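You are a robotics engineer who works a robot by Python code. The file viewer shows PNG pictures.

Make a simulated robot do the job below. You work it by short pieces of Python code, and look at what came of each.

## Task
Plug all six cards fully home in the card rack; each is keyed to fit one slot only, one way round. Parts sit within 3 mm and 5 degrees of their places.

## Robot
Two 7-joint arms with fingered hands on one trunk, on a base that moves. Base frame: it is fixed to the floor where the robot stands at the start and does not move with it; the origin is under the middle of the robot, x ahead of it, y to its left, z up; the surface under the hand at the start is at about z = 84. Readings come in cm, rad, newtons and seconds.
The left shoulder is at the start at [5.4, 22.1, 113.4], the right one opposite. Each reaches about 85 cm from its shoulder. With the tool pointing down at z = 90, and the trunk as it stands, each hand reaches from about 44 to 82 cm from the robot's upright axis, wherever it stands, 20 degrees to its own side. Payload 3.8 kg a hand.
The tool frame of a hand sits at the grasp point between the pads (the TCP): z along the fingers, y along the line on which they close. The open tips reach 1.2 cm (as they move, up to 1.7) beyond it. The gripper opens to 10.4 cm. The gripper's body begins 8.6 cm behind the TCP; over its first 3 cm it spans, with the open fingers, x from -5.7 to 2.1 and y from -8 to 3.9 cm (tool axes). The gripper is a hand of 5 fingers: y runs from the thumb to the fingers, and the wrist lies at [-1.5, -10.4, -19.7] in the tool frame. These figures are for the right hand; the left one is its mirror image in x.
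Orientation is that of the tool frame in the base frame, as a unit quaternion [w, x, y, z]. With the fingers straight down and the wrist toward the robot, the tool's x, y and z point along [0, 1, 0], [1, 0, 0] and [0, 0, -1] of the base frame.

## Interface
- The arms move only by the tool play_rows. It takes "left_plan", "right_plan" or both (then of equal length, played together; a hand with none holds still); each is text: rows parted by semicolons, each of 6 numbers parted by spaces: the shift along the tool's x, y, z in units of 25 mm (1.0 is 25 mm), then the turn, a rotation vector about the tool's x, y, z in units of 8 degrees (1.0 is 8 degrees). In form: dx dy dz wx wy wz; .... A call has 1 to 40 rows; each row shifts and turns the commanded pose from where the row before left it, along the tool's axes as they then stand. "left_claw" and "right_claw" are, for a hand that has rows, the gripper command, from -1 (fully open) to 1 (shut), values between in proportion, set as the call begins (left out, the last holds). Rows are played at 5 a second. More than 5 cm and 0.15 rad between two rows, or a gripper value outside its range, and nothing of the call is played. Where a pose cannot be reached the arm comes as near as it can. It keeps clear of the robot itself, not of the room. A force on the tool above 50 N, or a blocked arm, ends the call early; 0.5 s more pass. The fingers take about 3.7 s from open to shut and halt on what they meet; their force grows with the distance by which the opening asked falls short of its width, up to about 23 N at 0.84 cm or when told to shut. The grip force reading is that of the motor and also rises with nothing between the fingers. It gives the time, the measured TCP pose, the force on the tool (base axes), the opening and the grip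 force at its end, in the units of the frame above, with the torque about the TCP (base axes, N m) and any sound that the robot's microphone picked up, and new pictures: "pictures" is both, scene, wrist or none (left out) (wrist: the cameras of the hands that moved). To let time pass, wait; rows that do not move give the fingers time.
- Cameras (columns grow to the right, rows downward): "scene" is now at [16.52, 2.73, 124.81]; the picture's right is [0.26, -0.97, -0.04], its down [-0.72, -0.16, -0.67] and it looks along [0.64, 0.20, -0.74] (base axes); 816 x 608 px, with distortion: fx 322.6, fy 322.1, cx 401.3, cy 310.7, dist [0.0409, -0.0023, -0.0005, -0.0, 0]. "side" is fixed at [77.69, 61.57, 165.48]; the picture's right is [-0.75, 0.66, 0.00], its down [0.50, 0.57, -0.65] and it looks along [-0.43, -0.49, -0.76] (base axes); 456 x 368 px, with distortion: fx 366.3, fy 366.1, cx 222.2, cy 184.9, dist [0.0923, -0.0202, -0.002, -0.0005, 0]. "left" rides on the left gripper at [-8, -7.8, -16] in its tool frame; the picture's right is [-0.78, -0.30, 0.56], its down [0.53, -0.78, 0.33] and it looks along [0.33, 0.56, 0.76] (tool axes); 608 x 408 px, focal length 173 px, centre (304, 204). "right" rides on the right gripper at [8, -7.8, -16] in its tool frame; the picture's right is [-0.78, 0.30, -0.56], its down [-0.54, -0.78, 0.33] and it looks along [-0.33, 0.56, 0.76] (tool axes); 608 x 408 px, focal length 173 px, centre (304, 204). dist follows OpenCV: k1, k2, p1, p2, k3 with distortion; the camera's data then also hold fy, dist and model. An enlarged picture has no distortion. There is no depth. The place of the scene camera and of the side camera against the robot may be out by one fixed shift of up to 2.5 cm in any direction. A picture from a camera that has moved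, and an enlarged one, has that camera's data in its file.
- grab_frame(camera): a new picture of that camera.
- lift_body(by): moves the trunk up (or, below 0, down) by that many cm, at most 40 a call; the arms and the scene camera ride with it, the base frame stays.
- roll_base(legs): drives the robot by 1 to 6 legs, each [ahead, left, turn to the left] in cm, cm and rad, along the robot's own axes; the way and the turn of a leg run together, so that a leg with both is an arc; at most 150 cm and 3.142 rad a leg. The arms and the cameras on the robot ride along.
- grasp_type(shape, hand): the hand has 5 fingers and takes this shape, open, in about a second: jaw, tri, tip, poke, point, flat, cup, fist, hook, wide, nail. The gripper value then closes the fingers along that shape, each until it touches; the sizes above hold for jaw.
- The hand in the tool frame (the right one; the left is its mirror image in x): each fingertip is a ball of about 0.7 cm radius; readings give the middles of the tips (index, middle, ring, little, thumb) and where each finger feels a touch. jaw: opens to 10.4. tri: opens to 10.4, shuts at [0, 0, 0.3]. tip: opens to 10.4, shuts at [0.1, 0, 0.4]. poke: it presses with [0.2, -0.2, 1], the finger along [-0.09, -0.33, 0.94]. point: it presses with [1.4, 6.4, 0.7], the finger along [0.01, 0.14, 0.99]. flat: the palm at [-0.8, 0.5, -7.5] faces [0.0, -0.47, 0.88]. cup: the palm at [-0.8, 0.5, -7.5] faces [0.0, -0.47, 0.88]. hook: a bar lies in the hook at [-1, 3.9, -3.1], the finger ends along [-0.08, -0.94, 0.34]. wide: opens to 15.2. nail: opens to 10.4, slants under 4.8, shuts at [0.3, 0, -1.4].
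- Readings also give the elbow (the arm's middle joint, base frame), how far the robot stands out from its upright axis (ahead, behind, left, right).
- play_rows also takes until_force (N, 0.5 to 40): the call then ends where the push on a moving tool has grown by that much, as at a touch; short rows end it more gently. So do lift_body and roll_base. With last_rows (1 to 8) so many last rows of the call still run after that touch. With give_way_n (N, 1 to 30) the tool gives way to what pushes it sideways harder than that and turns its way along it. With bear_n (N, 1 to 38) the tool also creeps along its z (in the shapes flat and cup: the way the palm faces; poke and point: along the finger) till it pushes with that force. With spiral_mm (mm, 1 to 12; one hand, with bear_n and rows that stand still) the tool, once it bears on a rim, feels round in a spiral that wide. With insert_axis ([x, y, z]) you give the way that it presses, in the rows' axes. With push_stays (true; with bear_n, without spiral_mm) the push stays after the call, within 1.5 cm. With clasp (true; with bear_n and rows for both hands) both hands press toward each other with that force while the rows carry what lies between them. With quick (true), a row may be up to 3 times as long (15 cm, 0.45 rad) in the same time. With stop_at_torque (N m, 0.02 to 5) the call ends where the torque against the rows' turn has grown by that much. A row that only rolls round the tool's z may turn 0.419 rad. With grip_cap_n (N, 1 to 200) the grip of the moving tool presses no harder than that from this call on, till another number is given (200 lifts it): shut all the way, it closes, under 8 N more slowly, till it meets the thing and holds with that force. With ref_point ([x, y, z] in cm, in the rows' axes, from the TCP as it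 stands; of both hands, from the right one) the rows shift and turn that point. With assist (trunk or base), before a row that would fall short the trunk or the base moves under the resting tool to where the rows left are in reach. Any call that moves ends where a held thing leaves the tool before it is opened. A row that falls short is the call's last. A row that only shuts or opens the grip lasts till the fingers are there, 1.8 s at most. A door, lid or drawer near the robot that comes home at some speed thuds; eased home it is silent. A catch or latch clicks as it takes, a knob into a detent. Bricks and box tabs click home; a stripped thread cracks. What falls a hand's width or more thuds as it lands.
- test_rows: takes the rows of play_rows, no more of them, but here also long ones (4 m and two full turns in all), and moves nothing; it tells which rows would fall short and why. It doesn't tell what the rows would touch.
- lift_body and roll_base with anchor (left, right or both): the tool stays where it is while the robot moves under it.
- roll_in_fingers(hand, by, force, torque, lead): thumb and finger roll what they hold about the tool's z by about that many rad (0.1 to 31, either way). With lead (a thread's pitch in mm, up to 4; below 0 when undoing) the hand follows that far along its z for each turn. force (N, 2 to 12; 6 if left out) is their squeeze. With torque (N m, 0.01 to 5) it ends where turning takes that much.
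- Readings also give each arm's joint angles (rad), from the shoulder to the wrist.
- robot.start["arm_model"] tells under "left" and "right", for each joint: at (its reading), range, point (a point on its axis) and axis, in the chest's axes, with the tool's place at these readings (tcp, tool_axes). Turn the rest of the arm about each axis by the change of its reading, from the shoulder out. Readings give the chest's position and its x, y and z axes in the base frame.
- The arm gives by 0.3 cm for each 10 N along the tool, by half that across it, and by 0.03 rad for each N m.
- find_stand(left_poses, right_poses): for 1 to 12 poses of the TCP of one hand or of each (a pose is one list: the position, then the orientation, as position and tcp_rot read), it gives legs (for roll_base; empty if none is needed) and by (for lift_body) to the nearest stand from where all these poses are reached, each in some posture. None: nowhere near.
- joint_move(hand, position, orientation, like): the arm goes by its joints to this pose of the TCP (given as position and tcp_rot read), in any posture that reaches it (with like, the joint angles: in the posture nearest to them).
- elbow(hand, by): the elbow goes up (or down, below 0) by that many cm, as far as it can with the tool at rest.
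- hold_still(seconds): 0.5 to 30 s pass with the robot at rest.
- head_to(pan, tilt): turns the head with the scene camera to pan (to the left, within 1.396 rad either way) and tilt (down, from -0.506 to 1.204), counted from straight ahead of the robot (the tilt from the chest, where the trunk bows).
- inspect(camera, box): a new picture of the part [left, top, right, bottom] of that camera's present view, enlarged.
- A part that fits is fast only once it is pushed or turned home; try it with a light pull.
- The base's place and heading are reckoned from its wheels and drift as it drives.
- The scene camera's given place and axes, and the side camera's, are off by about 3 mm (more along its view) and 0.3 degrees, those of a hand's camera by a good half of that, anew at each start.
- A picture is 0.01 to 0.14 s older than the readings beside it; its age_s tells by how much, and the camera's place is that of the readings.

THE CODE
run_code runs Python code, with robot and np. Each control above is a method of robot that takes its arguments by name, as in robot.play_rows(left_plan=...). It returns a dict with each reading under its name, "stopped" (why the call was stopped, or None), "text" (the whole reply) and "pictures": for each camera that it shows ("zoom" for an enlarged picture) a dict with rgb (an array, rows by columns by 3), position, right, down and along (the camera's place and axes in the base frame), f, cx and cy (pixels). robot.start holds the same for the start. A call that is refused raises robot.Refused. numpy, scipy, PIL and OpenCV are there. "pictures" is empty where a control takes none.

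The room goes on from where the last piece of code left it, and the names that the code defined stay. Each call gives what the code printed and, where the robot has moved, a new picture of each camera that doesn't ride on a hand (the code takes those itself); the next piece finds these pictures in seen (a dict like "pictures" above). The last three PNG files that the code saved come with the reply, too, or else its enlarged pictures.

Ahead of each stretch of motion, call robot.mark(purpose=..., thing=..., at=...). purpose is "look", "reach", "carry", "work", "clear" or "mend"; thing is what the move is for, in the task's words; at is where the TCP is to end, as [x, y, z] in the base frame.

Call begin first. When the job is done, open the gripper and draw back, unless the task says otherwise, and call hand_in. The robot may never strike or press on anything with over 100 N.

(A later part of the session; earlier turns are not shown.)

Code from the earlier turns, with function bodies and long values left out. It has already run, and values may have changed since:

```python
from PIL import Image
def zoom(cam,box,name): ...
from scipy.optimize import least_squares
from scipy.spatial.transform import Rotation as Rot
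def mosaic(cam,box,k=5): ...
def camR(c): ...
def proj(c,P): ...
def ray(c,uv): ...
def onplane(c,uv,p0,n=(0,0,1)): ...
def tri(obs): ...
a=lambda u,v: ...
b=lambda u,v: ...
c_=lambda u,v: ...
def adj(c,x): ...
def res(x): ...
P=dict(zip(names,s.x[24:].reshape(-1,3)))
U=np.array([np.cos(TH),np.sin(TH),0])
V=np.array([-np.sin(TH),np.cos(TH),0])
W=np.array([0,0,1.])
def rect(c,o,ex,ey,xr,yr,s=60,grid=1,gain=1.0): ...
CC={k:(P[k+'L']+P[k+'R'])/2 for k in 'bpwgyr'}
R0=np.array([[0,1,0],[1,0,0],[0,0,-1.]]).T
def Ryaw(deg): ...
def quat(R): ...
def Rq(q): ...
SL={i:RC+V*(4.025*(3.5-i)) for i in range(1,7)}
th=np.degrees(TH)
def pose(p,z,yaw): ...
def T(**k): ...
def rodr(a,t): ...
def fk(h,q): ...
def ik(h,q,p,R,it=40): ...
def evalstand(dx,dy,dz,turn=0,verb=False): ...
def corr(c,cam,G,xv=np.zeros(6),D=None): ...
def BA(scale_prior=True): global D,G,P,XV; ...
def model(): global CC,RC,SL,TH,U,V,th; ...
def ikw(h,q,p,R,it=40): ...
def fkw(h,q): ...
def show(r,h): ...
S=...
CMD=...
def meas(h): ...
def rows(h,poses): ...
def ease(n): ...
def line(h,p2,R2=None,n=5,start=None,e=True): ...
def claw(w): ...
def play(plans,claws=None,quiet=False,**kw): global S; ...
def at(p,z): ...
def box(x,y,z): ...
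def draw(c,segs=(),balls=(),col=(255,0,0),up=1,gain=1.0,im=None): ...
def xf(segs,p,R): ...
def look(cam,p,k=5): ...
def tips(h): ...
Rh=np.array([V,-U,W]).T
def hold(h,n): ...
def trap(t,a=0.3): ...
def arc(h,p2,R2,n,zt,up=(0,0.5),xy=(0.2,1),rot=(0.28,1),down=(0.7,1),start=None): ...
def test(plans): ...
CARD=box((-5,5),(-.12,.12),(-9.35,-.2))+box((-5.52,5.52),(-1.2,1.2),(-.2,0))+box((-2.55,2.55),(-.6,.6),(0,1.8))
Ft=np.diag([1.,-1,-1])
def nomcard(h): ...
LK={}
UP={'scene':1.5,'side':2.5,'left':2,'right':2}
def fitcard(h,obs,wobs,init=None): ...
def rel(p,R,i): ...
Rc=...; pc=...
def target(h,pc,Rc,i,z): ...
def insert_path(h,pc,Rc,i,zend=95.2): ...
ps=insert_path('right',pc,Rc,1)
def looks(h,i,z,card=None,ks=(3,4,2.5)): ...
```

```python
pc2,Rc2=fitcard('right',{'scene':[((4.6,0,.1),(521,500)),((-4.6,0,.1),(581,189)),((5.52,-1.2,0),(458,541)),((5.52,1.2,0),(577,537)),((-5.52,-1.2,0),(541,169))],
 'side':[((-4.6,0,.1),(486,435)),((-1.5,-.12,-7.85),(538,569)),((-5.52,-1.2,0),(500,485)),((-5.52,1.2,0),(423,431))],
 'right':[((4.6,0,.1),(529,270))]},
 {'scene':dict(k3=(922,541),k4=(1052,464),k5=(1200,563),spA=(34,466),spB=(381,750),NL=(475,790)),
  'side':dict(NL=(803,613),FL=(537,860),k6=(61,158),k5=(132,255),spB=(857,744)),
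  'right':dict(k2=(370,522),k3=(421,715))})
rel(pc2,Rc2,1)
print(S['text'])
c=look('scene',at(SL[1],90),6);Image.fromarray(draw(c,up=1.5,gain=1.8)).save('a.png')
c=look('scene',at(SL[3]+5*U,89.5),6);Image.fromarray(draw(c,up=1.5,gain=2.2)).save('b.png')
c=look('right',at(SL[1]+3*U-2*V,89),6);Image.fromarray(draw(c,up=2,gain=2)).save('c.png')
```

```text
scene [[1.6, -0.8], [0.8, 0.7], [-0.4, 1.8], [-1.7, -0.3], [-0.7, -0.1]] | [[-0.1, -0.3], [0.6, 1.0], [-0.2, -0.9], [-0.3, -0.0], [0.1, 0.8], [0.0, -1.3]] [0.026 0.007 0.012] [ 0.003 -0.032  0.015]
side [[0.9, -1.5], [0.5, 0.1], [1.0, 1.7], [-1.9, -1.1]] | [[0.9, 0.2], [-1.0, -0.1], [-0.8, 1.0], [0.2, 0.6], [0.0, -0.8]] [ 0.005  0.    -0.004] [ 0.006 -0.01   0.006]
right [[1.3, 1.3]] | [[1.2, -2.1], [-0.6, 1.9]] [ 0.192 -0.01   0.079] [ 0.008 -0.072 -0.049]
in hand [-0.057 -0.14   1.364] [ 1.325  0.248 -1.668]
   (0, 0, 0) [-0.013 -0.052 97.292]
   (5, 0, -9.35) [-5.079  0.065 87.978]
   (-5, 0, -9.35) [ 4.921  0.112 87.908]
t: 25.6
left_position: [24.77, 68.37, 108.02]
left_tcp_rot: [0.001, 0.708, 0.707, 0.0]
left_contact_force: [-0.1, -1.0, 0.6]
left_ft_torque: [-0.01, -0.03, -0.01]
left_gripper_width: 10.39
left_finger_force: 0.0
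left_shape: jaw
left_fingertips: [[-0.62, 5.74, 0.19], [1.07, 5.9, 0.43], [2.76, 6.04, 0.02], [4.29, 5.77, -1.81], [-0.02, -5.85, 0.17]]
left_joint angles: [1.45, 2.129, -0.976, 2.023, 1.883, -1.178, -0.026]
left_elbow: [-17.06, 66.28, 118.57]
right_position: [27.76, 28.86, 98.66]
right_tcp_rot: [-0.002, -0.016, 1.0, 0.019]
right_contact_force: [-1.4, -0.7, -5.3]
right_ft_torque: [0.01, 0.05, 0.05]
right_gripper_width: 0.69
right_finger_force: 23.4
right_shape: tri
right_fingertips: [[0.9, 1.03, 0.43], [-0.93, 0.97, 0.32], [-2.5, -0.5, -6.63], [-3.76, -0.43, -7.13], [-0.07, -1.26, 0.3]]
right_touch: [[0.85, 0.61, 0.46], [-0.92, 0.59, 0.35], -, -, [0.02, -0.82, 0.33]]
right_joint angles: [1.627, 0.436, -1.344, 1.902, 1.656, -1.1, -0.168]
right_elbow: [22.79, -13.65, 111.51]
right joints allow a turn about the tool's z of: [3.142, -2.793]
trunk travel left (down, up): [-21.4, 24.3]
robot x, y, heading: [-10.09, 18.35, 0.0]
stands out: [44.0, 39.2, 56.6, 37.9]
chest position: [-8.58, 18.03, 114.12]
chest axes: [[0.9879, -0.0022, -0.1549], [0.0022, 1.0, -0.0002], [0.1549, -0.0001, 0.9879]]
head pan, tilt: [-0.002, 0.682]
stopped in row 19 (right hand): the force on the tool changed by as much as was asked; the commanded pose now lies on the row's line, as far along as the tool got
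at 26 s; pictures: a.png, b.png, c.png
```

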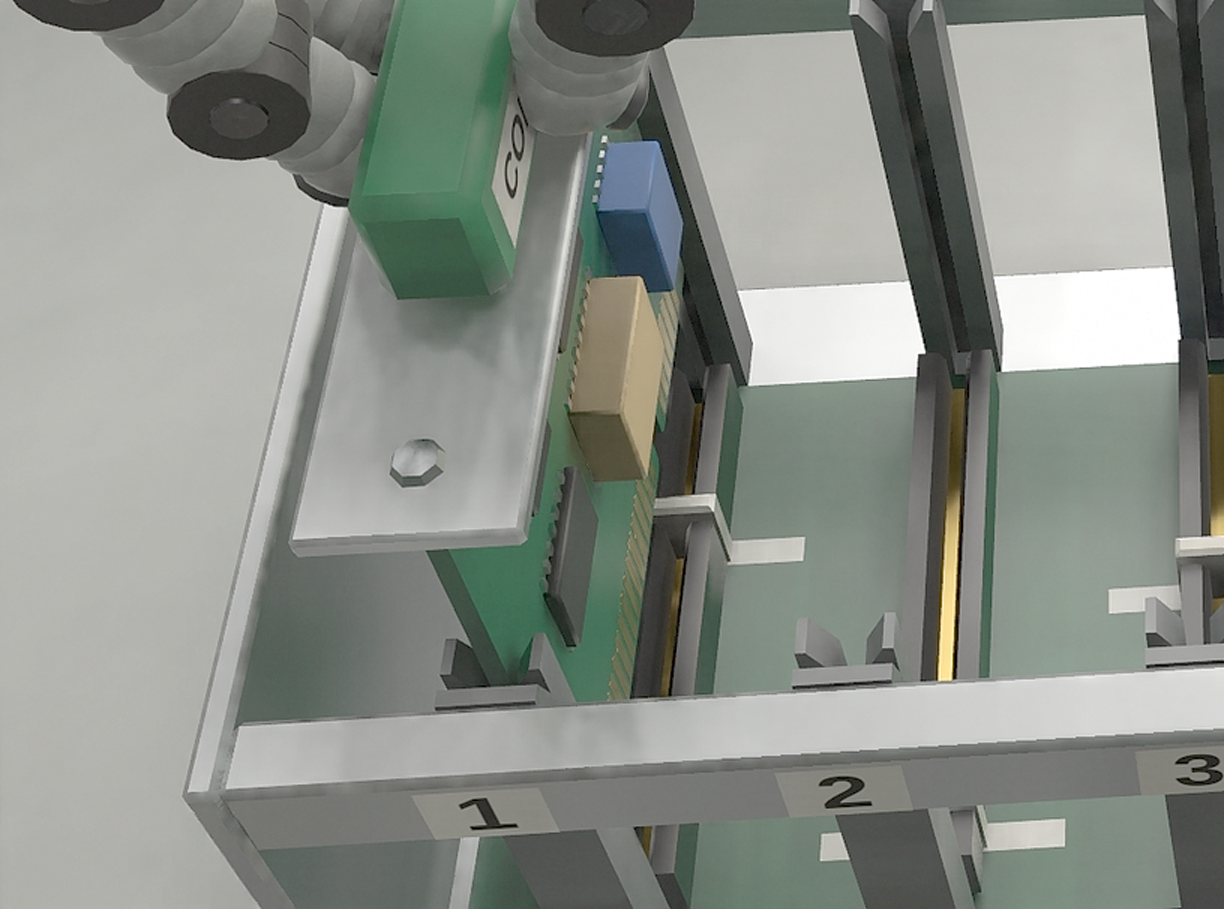

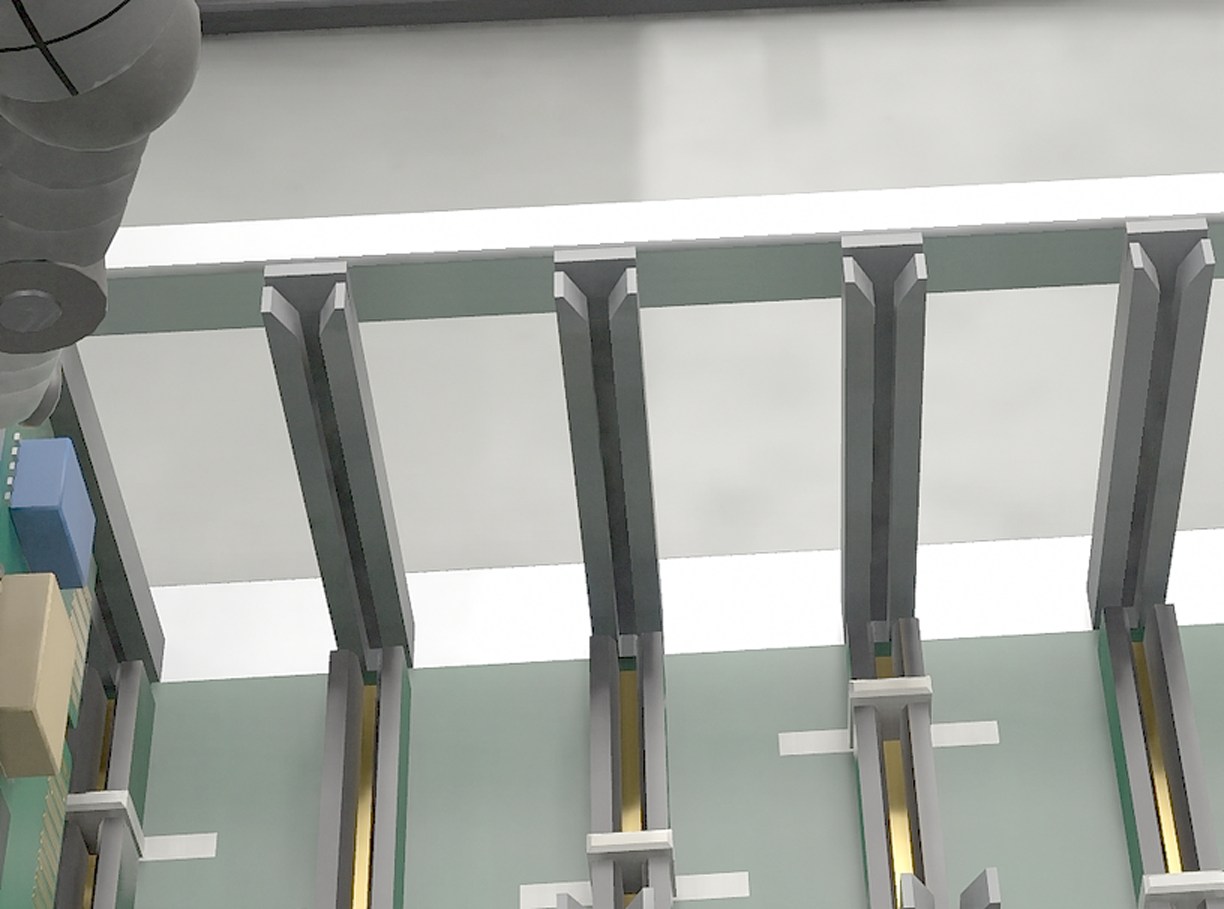

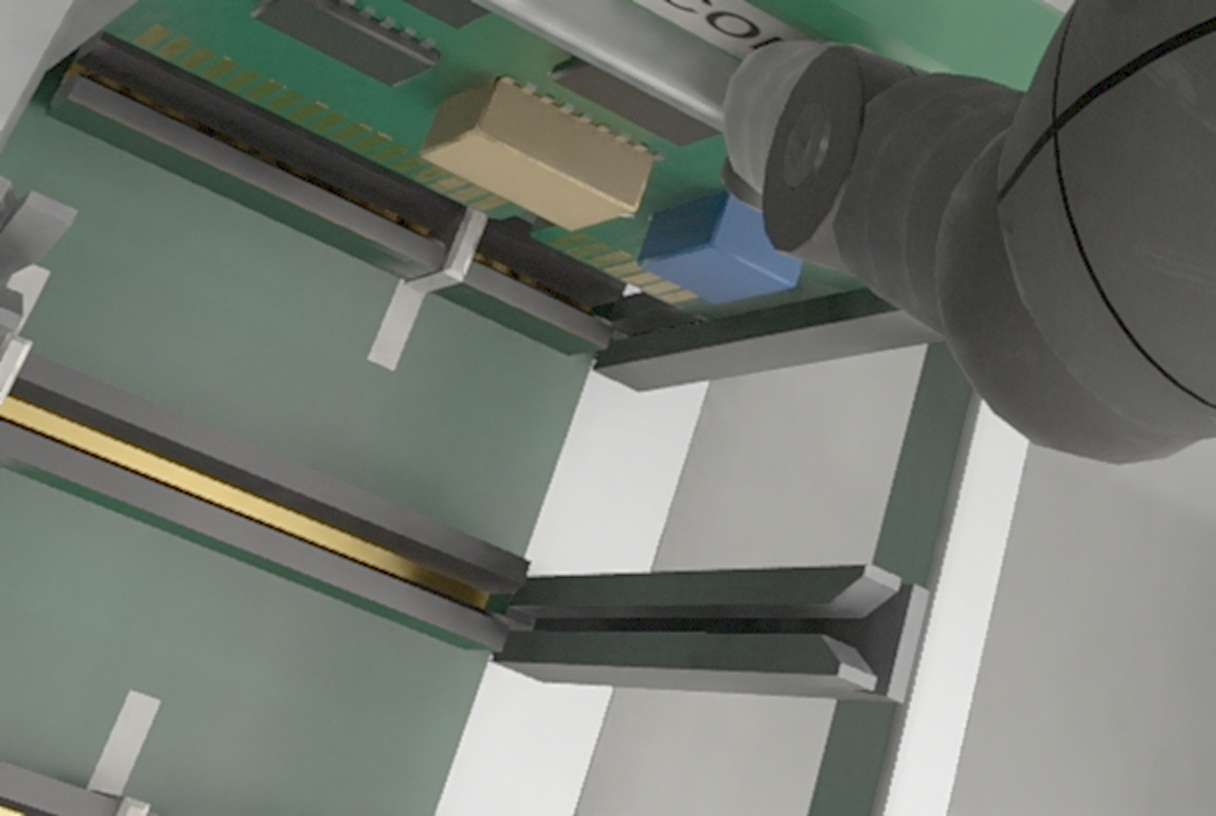

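```python
def sync(h):
    # commanded height after a stop, from a test of a null row
    r=robot.test_rows(**{h+'_plan':'0 0 0 0 0 0'})
    k=[k for k in r if 'fingertips at the last' in k][0]
    R=CMD[h][1];p=(np.array(r[k])-np.array(S[h+'_fingertips'])@R.T).mean(0)
    print('commanded about',p);q=CMD[h][0].copy();q[2]=p[2];CMD[h]=(q,R)
sync('right')
p,R=CMD['right']
ps=line('right',at(p,97.0),n=5,e=False);ps+=[ps[-1]]*2
play({'right':ps},until_force=20)
```

```text
commanded about [27.818 28.857 98.804]
t 27.1 stopped None
 pos [27.75, 28.88, 97.42] rot [91.83   0.155  2.518] F [-1.7, 0.0, 5.5] T [0.05, 0.1, 0.02]
 w 0.7 ff 23.0 tips [[0.9, 1.03, 0.43], [-0.93, 0.97, 0.32], [-2.5, -0.5, -6.63], [-3.76, -0.43, -7.13], [-0.07, -1.26, 0.3]]
 q [1.602, 0.442, -1.356, 1.908, 1.632, -1.079, -0.175] chest [-8.57, 18.25, 114.09]
  > right_touch: [[1.09, 0.76, 0.7], [-0.91, 0.61, 0.29], -, -, [0.02, -0.82, 0.27]]
  > right joints allow a turn about the tool's z of: [3.316, -2.793]
 meas-cmd [-0.058 -0.012  0.42 ] [ 0.257 -0.052 -0.021]
at 27 s; pictures: scene, side
```

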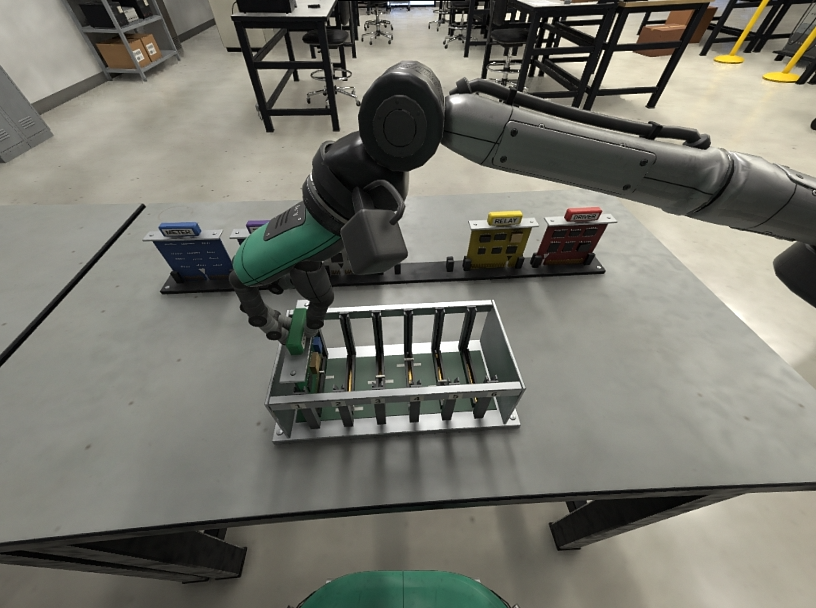

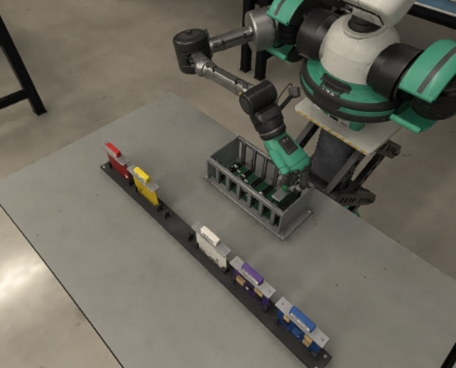

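```python
robot.mark(purpose='work',thing='CONTROL card',at=[float(SL[1][0]),float(SL[1][1]),95.6])
p,R=CMD['right']
ps=line('right',at(p-0.05*U,95.0),n=8,e=False);ps+=[ps[-1]]*2
play({'right':ps},until_force=22)
looks('right',1,92)
```

```text
t 29.3 stopped None
 pos [27.78, 28.98, 95.8] rot [91.713  0.269  2.631] F [-2.7, -0.2, 11.8] T [0.0, 0.12, 0.05]
 w 0.7 ff 23.1 tips [[0.9, 1.03, 0.43], [-0.93, 0.97, 0.32], [-2.5, -0.5, -6.63], [-3.76, -0.43, -7.13], [-0.07, -1.26, 0.3]]
 q [1.573, 0.445, -1.375, 1.909, 1.602, -1.054, -0.183] chest [-8.71, 18.13, 114.09]
  > right_touch: [[1.14, 0.75, 0.7], [-0.89, 0.59, 0.26], -, -, [0.0, -0.75, 0.33]]
  > right joints allow a turn about the tool's z of: [3.316, -2.793]
  > heard: snap
 meas-cmd [0.022 0.091 0.8  ] [ 0.37   0.066 -0.133]
at 29 s; pictures: scene, side, a.png, b.png, c.png
```

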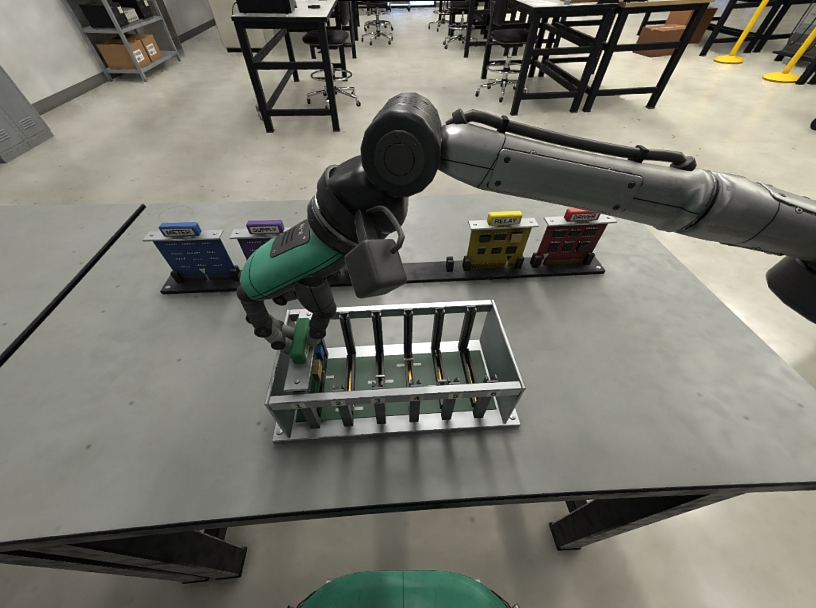

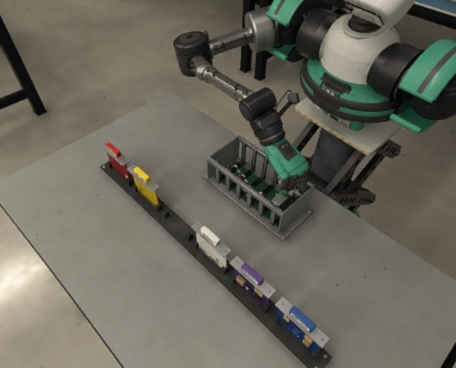

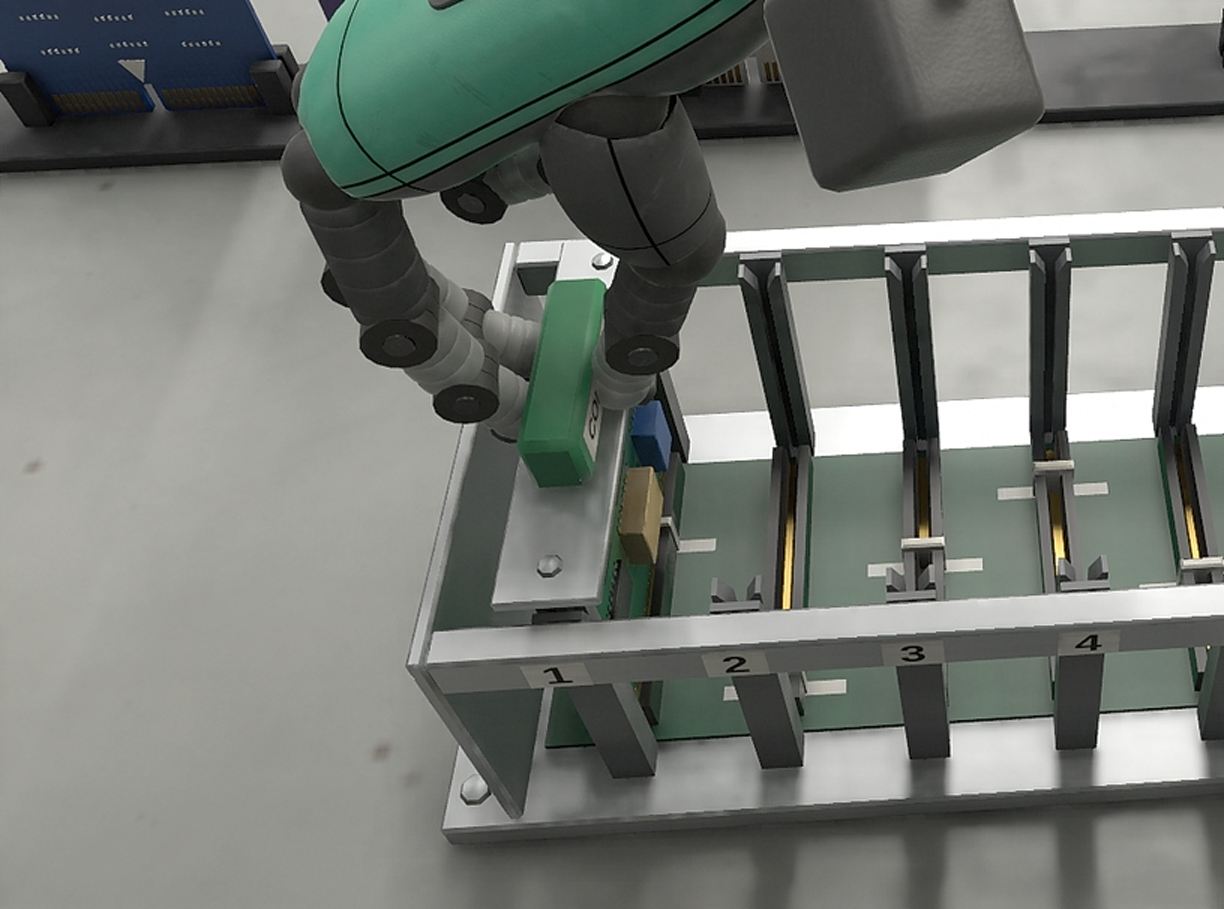

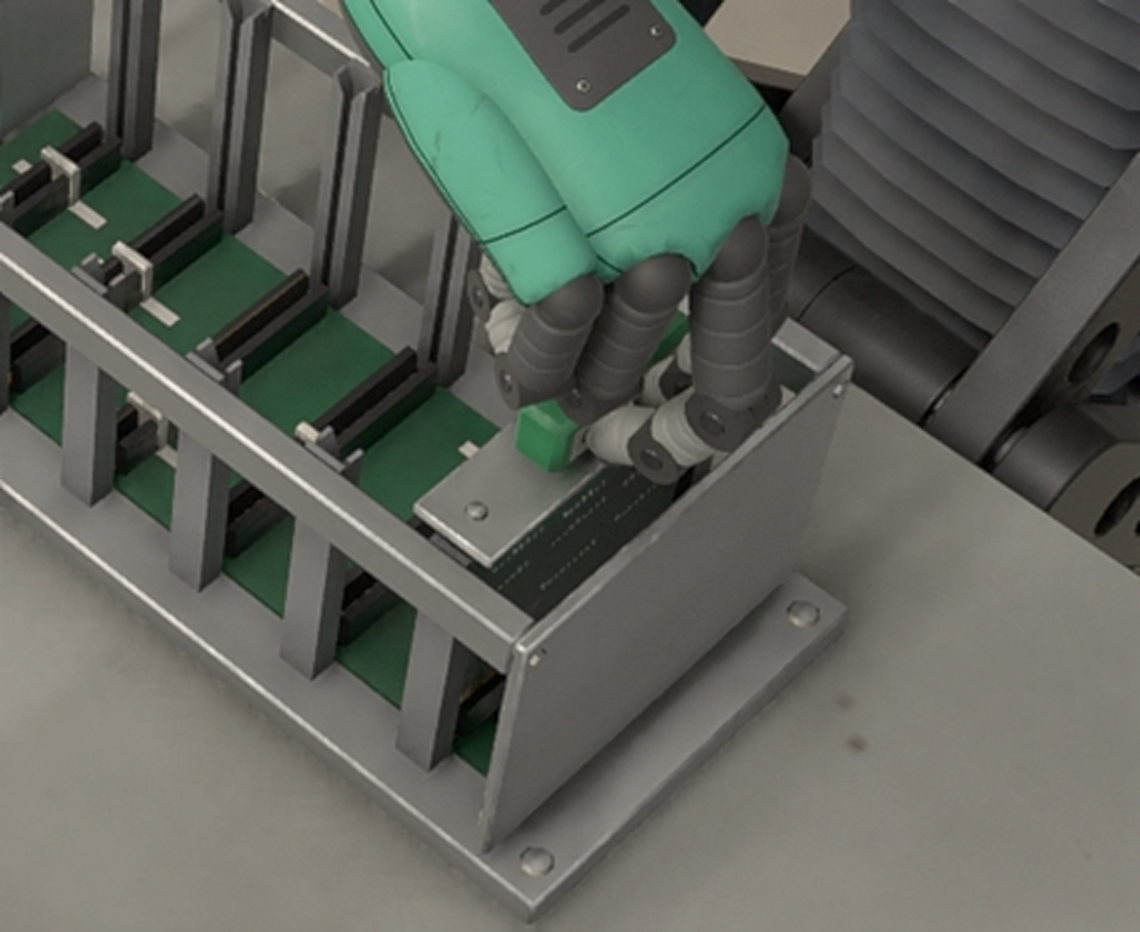

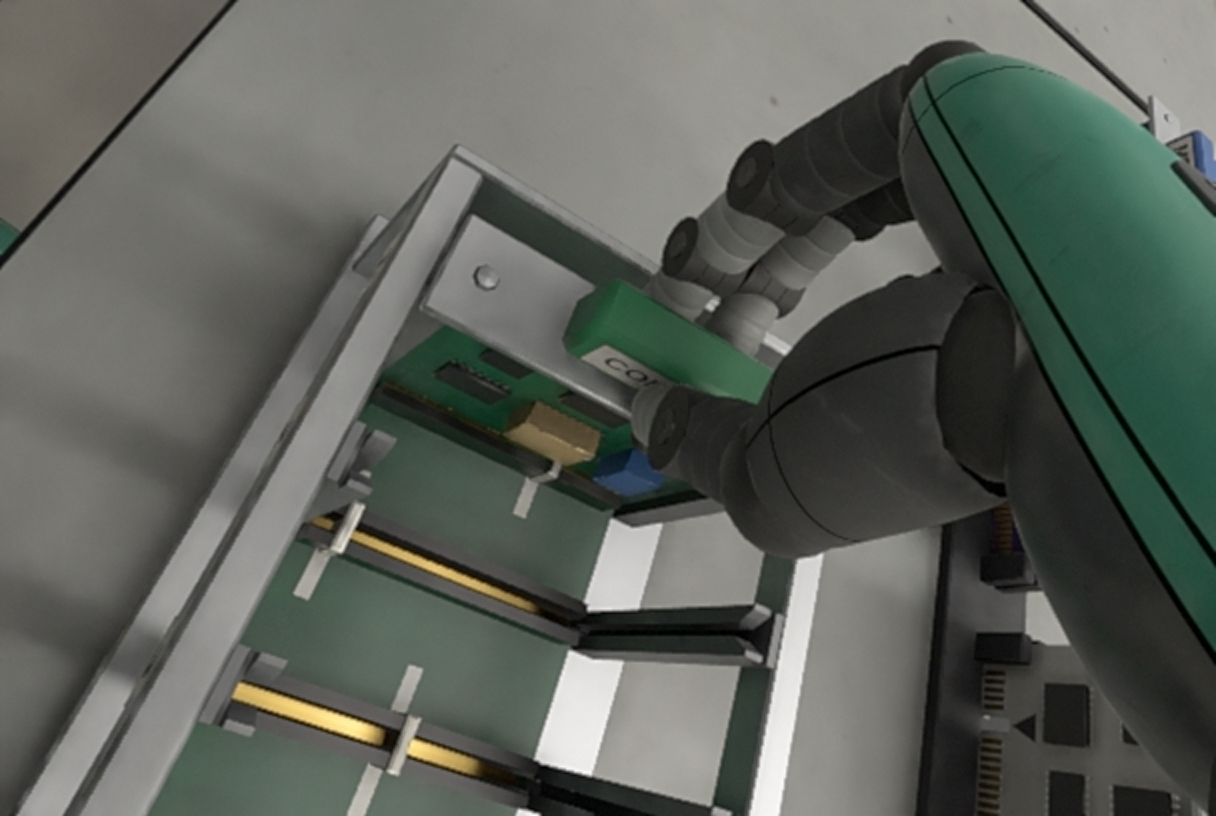

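```python
def upx(k,uv): return (np.array(uv)+0.5)/UP[k]-0.5
def slotc(p,i): return np.array([U,V,W])@(p-SL[i])
print('far screw',slotc(tri([(LK['scene'],upx('scene',(602,261))),(LK['side'],upx('side',(477,511)))]),1))
def screw_z(c,i,uv,u): return slotc(onplane(c,uv,SL[i]+u*U,U),i)
print('near screw',screw_z(LK['scene'],1,upx('scene',(549,565)),-4.6))
c0=look('side',at(SL[1]+4*U,94),6)
p,R=CMD['right']
ps=line('right',at(p,94.5),n=2,e=False);ps+=[ps[-1]]*2
play({'right':ps},until_force=18)
c1=look('side',at(SL[1]+4*U,94),6)
Image.fromarray(np.hstack([rect(c,at(SL[1],94.6),-V,-U,(-3,3),(-7,-1),s=110,grid=0.5) for c in (c0,c1)])).save('a.png')
```

```text
far screw [ 4.574  0.069 94.561]
near screw [-4.6    0.062 94.563]
t 30.5 stopped None
 pos [27.87, 28.96, 95.79] rot [91.494 -0.192  2.867] F [0.6, -0.3, 20.0] T [-0.01, 0.01, -0.13]
 w 0.73 ff 23.1 tips [[1.11, 1.03, 0.4], [-0.7, 1.0, 0.32], [-2.5, -0.5, -6.63], [-3.76, -0.43, -7.13], [0.02, -1.32, 0.23]]
 q [1.571, 0.447, -1.377, 1.913, 1.588, -1.049, -0.176] chest [-8.72, 18.1, 114.09]
  > right_touch: [[1.27, 0.82, 0.99], [-0.77, 0.63, 0.36], -, -, [0.09, -0.95, 0.45]]
  > right joints allow a turn about the tool's z of: [2.967, -2.793]
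 meas-cmd [0.112 0.071 1.29 ] [ 0.606 -0.383 -0.372]
at 31 s; pictures: scene, side, a.png
```

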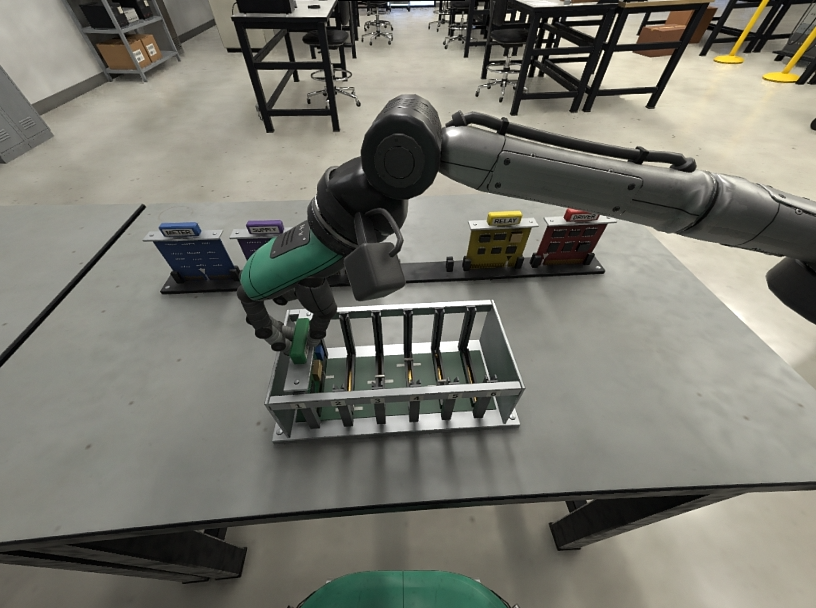

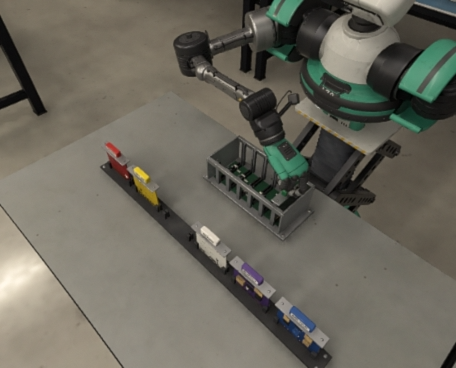

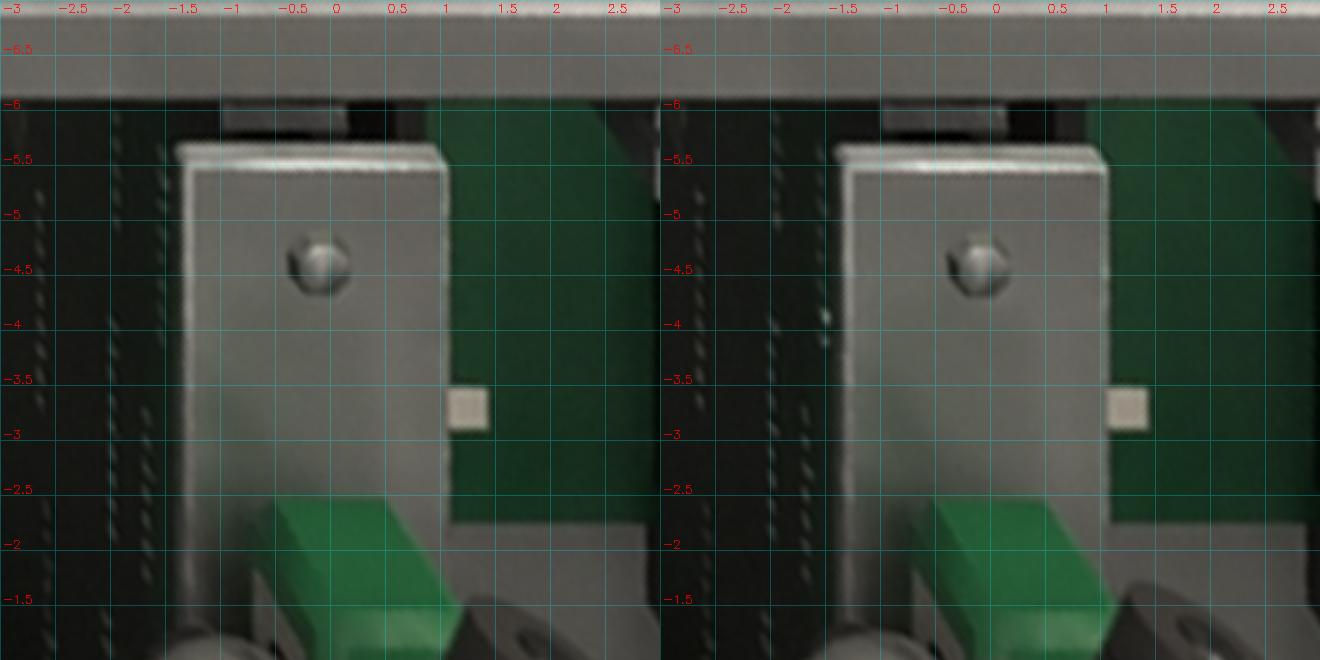

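```python
cz=look('scene',at(SL[1]+1.5*V,96),6);pz=meas('right')
p,R=CMD['right']
ps=line('right',at(p,96.25),n=4);ps+=[ps[-1]]*2
play({'right':ps})
c1=look('side',at(SL[1]+4*U,94),6)
Image.fromarray(np.hstack([rect(c,at(SL[1],94.6),-V,-U,(-3,3),(-7,-1),s=110,grid=0.5) for c in (c0,c1)])).save('a.png')
if S['right_position'][2]<96.0 and S['right_contact_force'][2]<-4:
    robot.mark(purpose='clear',thing='CONTROL card',at=[float(SL[1][0]),float(SL[1][1]),100.0])
    play({'right':hold('right',1)},{'right':claw(1.9)})
    cz2=look('scene',at(SL[1]+1.5*V,96),6)
    Image.fromarray(np.hstack([rect(c,at(SL[1]-1.55*U,94.46),-V,-W,(-6,4),(-7,2),s=80,grid=1,gain=1.5) for c in (cz,cz2)])).save('b.png')
```

```text
t 31.8 stopped None
 pos [27.7, 28.99, 96.01] rot [91.716  0.145  2.06 ] F [0.8, 0.9, -12.0] T [0.06, -0.02, -0.05]
 w 0.61 ff 23.6 tips [[1.19, 1.02, 0.44], [-0.72, 1.11, 0.2], [-2.5, -0.5, -6.63], [-3.76, -0.43, -7.13], [0.02, -1.32, 0.23]]
 q [1.576, 0.443, -1.37, 1.913, 1.599, -1.068, -0.175] chest [-8.49, 18.16, 114.04]
  > right_touch: [[1.2, 0.65, 0.42], [-0.73, 0.65, 0.27], -, -, [0.13, -0.78, 0.3]]
  > right joints allow a turn about the tool's z of: [3.316, -2.793]
 meas-cmd [-0.058  0.101 -0.24 ] [-0.201 -0.057 -0.135]
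at 32 s; pictures: scene, side, a.png
```

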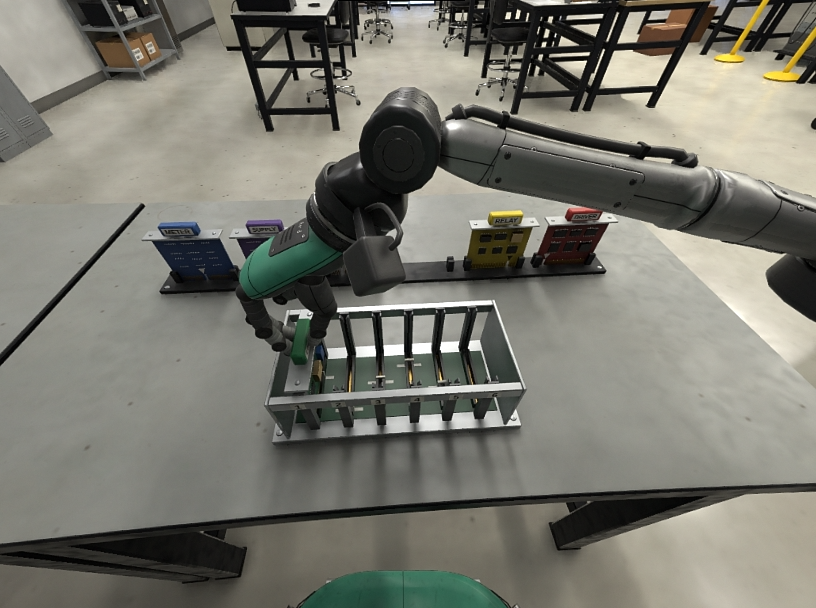

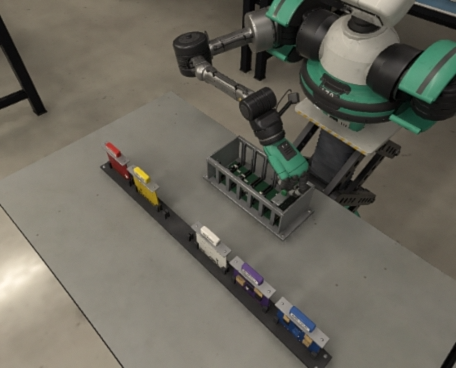

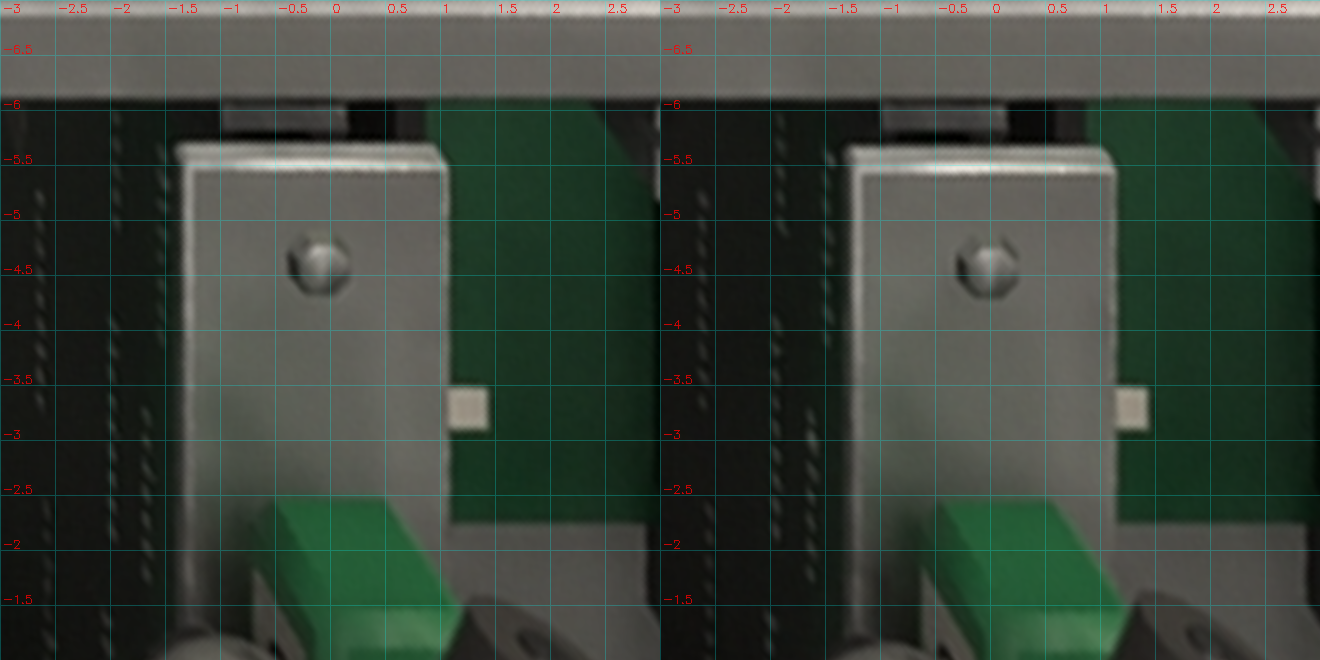

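```python
robot.mark(purpose='clear',thing='CONTROL card',at=[float(SL[1][0]),float(SL[1][1]),100.0])
play({'right':hold('right',1)},{'right':claw(1.9)})
cz2=look('scene',at(SL[1]+1.5*V,96),6)
Image.fromarray(np.hstack([rect(c,at(SL[1]-1.55*U,94.46),-V,-W,(-6,4),(-7,2),s=80,grid=1,gain=1.5) for c in (cz,cz2)])).save('b.png')
```

```text
t 34.6 stopped None
 pos [27.9, 29.02, 95.9] rot [91.716  0.149  2.289] F [0.6, -0.7, -0.2] T [0.05, 0.01, 0.01]
 w 1.91 ff 0.1 tips [[0.84, 1.77, 0.42], [-0.9, 1.69, 0.42], [-2.47, -0.72, -5.67], [-3.55, -0.89, -6.26], [0.03, -1.76, 0.3]]
 q [1.571, 0.442, -1.372, 1.909, 1.597, -1.065, -0.178] chest [-8.63, 18.19, 114.05]
  > right joints allow a turn about the tool's z of: [3.316, -2.793]
 meas-cmd [ 0.142  0.131 -0.35 ] [ 0.028 -0.054 -0.135]
at 35 s; pictures: scene, side, b.png
```

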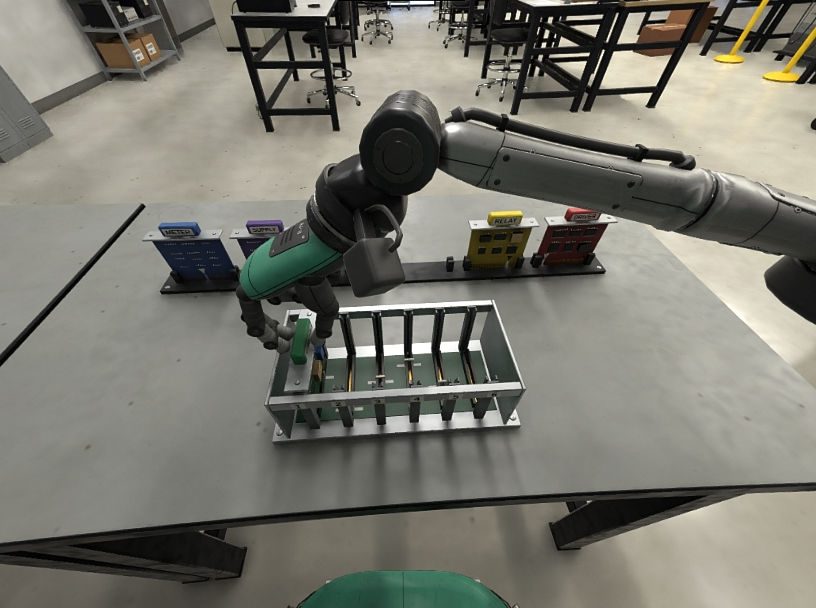

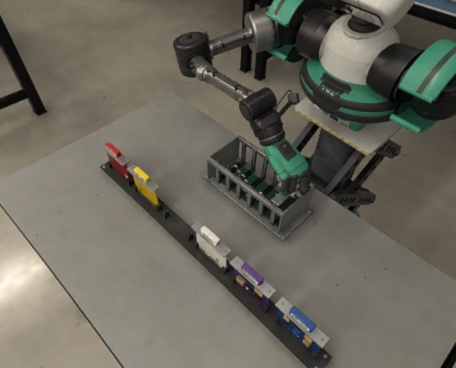

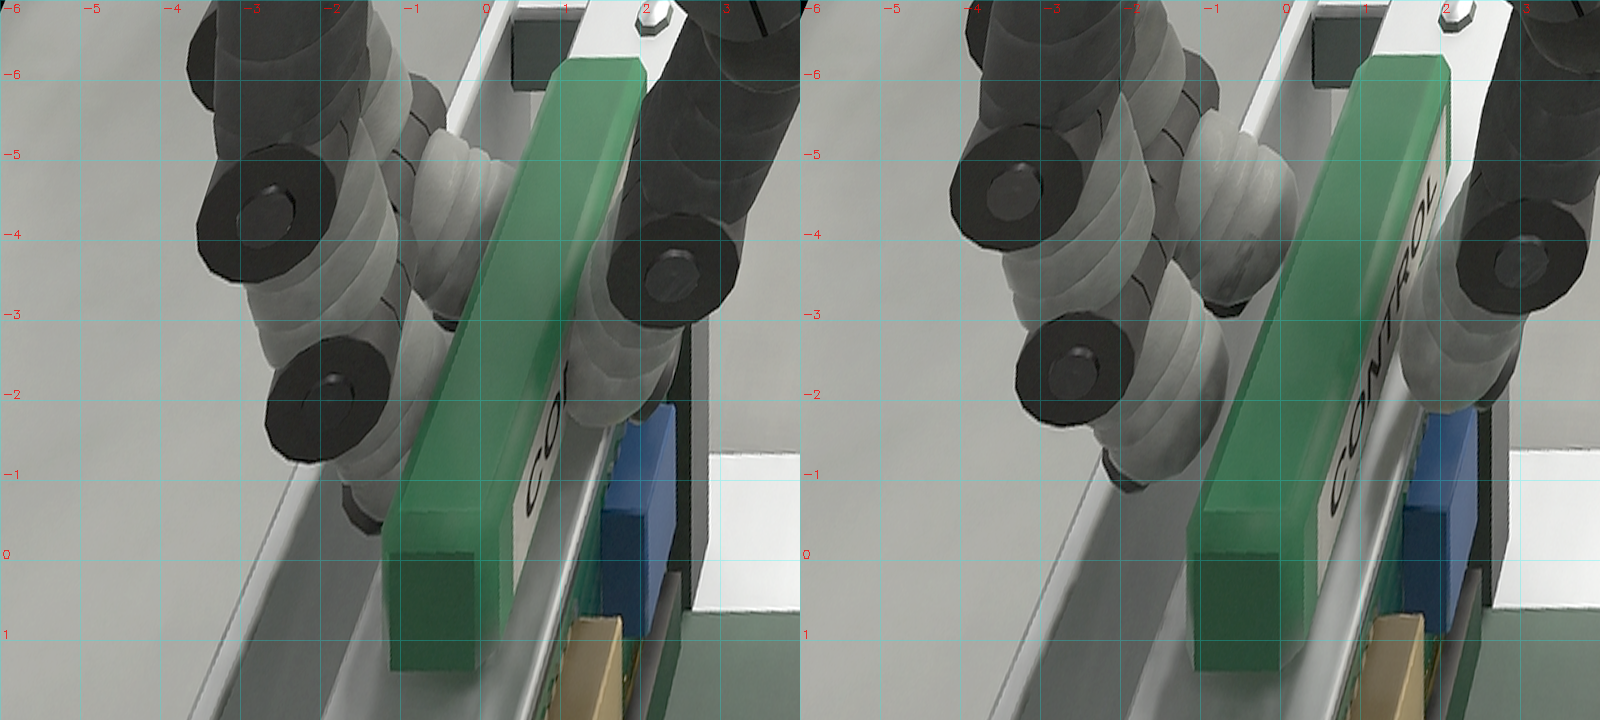

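```python
def sync(h,verb=True):
    def f(row):
        r=robot.test_rows(**{h+'_plan':row})
        k=[k for k in r if 'fingertips at the last' in k]
        if not k: print(r['text'])
        return np.array(r[k[0]])
    a=f('0 0 0 0 0 0');ex=(f('20 0 0 0 0 0')-a).mean(0)/50;ez=(f('0 0 -20 0 0 0')-a).mean(0)/-50
    assert abs(np.linalg.norm(ex)-1)<0.01 and abs(np.linalg.norm(ez)-1)<0.01,(ex,ez)
    u,_,vt=np.linalg.svd(np.array([ex,np.cross(ez,ex),ez]).T);R=u@vt
    p=(a-np.array(S[h+'_fingertips'])@R.T).mean(0)
    if verb: print('sync',h,p,'change',p-CMD[h][0],np.degrees(Rot.from_matrix(R@CMD[h][1].T).as_rotvec()))
    CMD[h]=(p,R)
sync('right');sync('left')
def reach_path(h,k,n,zt=101.5,zg=95.25,du=-0.1):
    return arc(h,at(CC[k]+du*U,zg),Ryaw(th),n,zt,up=(0,0.32),xy=(0.17,0.83),rot=(0.17,0.83),down=(0.66,1))
ps=reach_path('right','r',28)
for p,R in ps[::2]: print(p,np.degrees(Rot.from_matrix(R@R0.T).as_rotvec()[2]))
test({'right':ps});
```

```text
sync right [27.762 28.89  96.267] change [0.004 0.001 0.017] [ 0.03   0.036 -0.023]
sync left [ 24.877  68.331 108.   ] change [ 0.107 -0.029 -0.02 ] [ 0.081  0.081 -0.034]
[27.762 28.89  96.422] 91.81535071128013
[27.762 28.89  97.648] 91.81535071128013
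[27.772 28.873 99.317] 91.77978219422019
[ 28.648  27.485 100.904] 88.71693682424097
[ 30.937  23.856 101.5  ] 80.71401055361106
[ 34.552  18.124 101.5  ] 68.07011610861657
[ 38.468  11.915 101.5  ] 54.37616782447157
[ 42.384   5.707 101.5  ] 40.68219133421561
[ 46.3    -0.502 101.5  ] 26.988187790761753
[ 49.916  -6.234 101.456] 14.344192609792575
[ 52.205  -9.863 100.457] 6.34117737856244
[ 53.081 -11.251  98.6  ] 3.278292687374845
[ 53.091 -11.267  96.724] 3.2427236963389614
[ 53.091 -11.267  95.414] 3.2427236963389614
every row is in reach
right fingertips at the last pose, as now bent (base frame): [[54.7, -10.3, 94.9], [54.7, -12.1, 94.9], [52.5, -13.8, 101.0], [52.4, -14.9, 101.6], [51.3, -11.4, 95.0]]
at 35 s; pictures: scene, side
```

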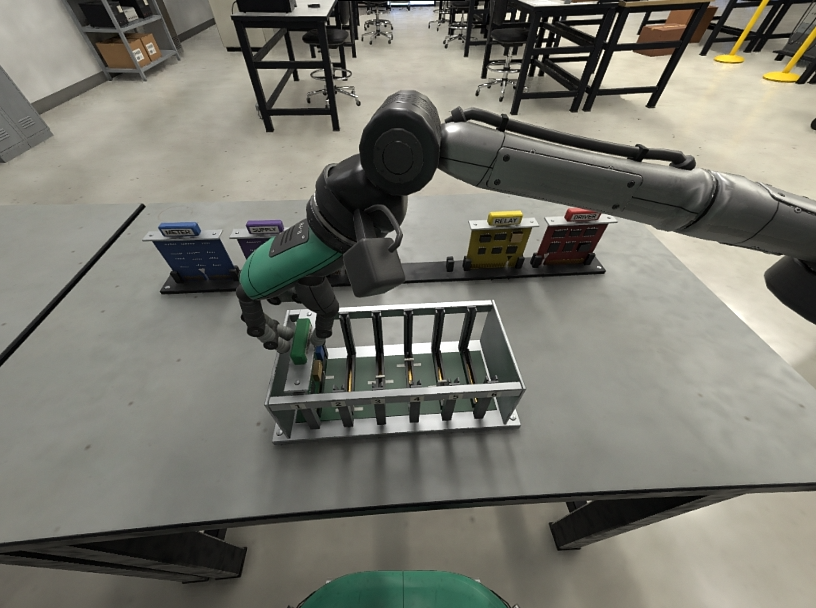

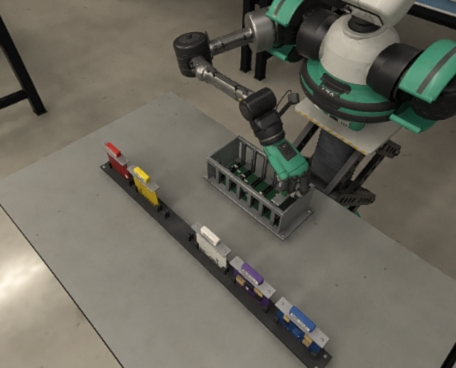

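```python
def reach_path(h,k,n,zt=101.5,zg=95.25,du=-0.08):
    return arc(h,at(CC[k]+du*U,zg),Ryaw(th),n,zt,up=(0,0.3),xy=(0.17,0.8),rot=(0.17,0.8),down=(0.66,1))
NAME=dict(b='METER',p='SUPPLY',w='ALARM',g='CONTROL',y='RELAY',r='DRIVER')
def mk(purpose,k,p,z): robot.mark(purpose=purpose,thing=NAME[k]+' card',at=[round(float(p[0]),1),round(float(p[1]),1),z])
def lookgrasp(h,k):
    for cam,fn,up in (('scene','a',1.2),(h,'c',1.5)):
        c=look(cam,at(CC[k],94),5 if cam!=h else 4)
        Image.fromarray(draw(c,xf(CARD,CC[k]-0.1*W,Rh),tips(h),up=up,gain=1.3)).save(fn+'.png')
mk('reach','r',CC['r'],95.25)
play({'right':reach_path('right','r',28)})
lookgrasp('right','r')
```

```text
t 40.5 stopped None
 pos [53.29, -11.24, 95.15] rot [ 3.403  0.079 -0.083] F [0.3, 0.2, -0.6] T [0.01, 0.01, -0.02]
 w 1.91 ff 0.1 tips [[0.84, 1.77, 0.42], [-0.9, 1.69, 0.42], [-2.44, -0.74, -5.47], [-3.7, -0.78, -6.18], [0.03, -1.76, 0.3]]
 q [1.588, 1.007, -1.346, 1.548, 1.189, -1.108, 0.525] chest [-8.65, 18.18, 114.1]
  > right joints allow a turn about the tool's z of: [2.094, -1.396]
 meas-cmd [ 0.179  0.026 -0.1  ] [-0.083  0.079  0.16 ]
at 41 s; pictures: scene, side, a.png, c.png
```

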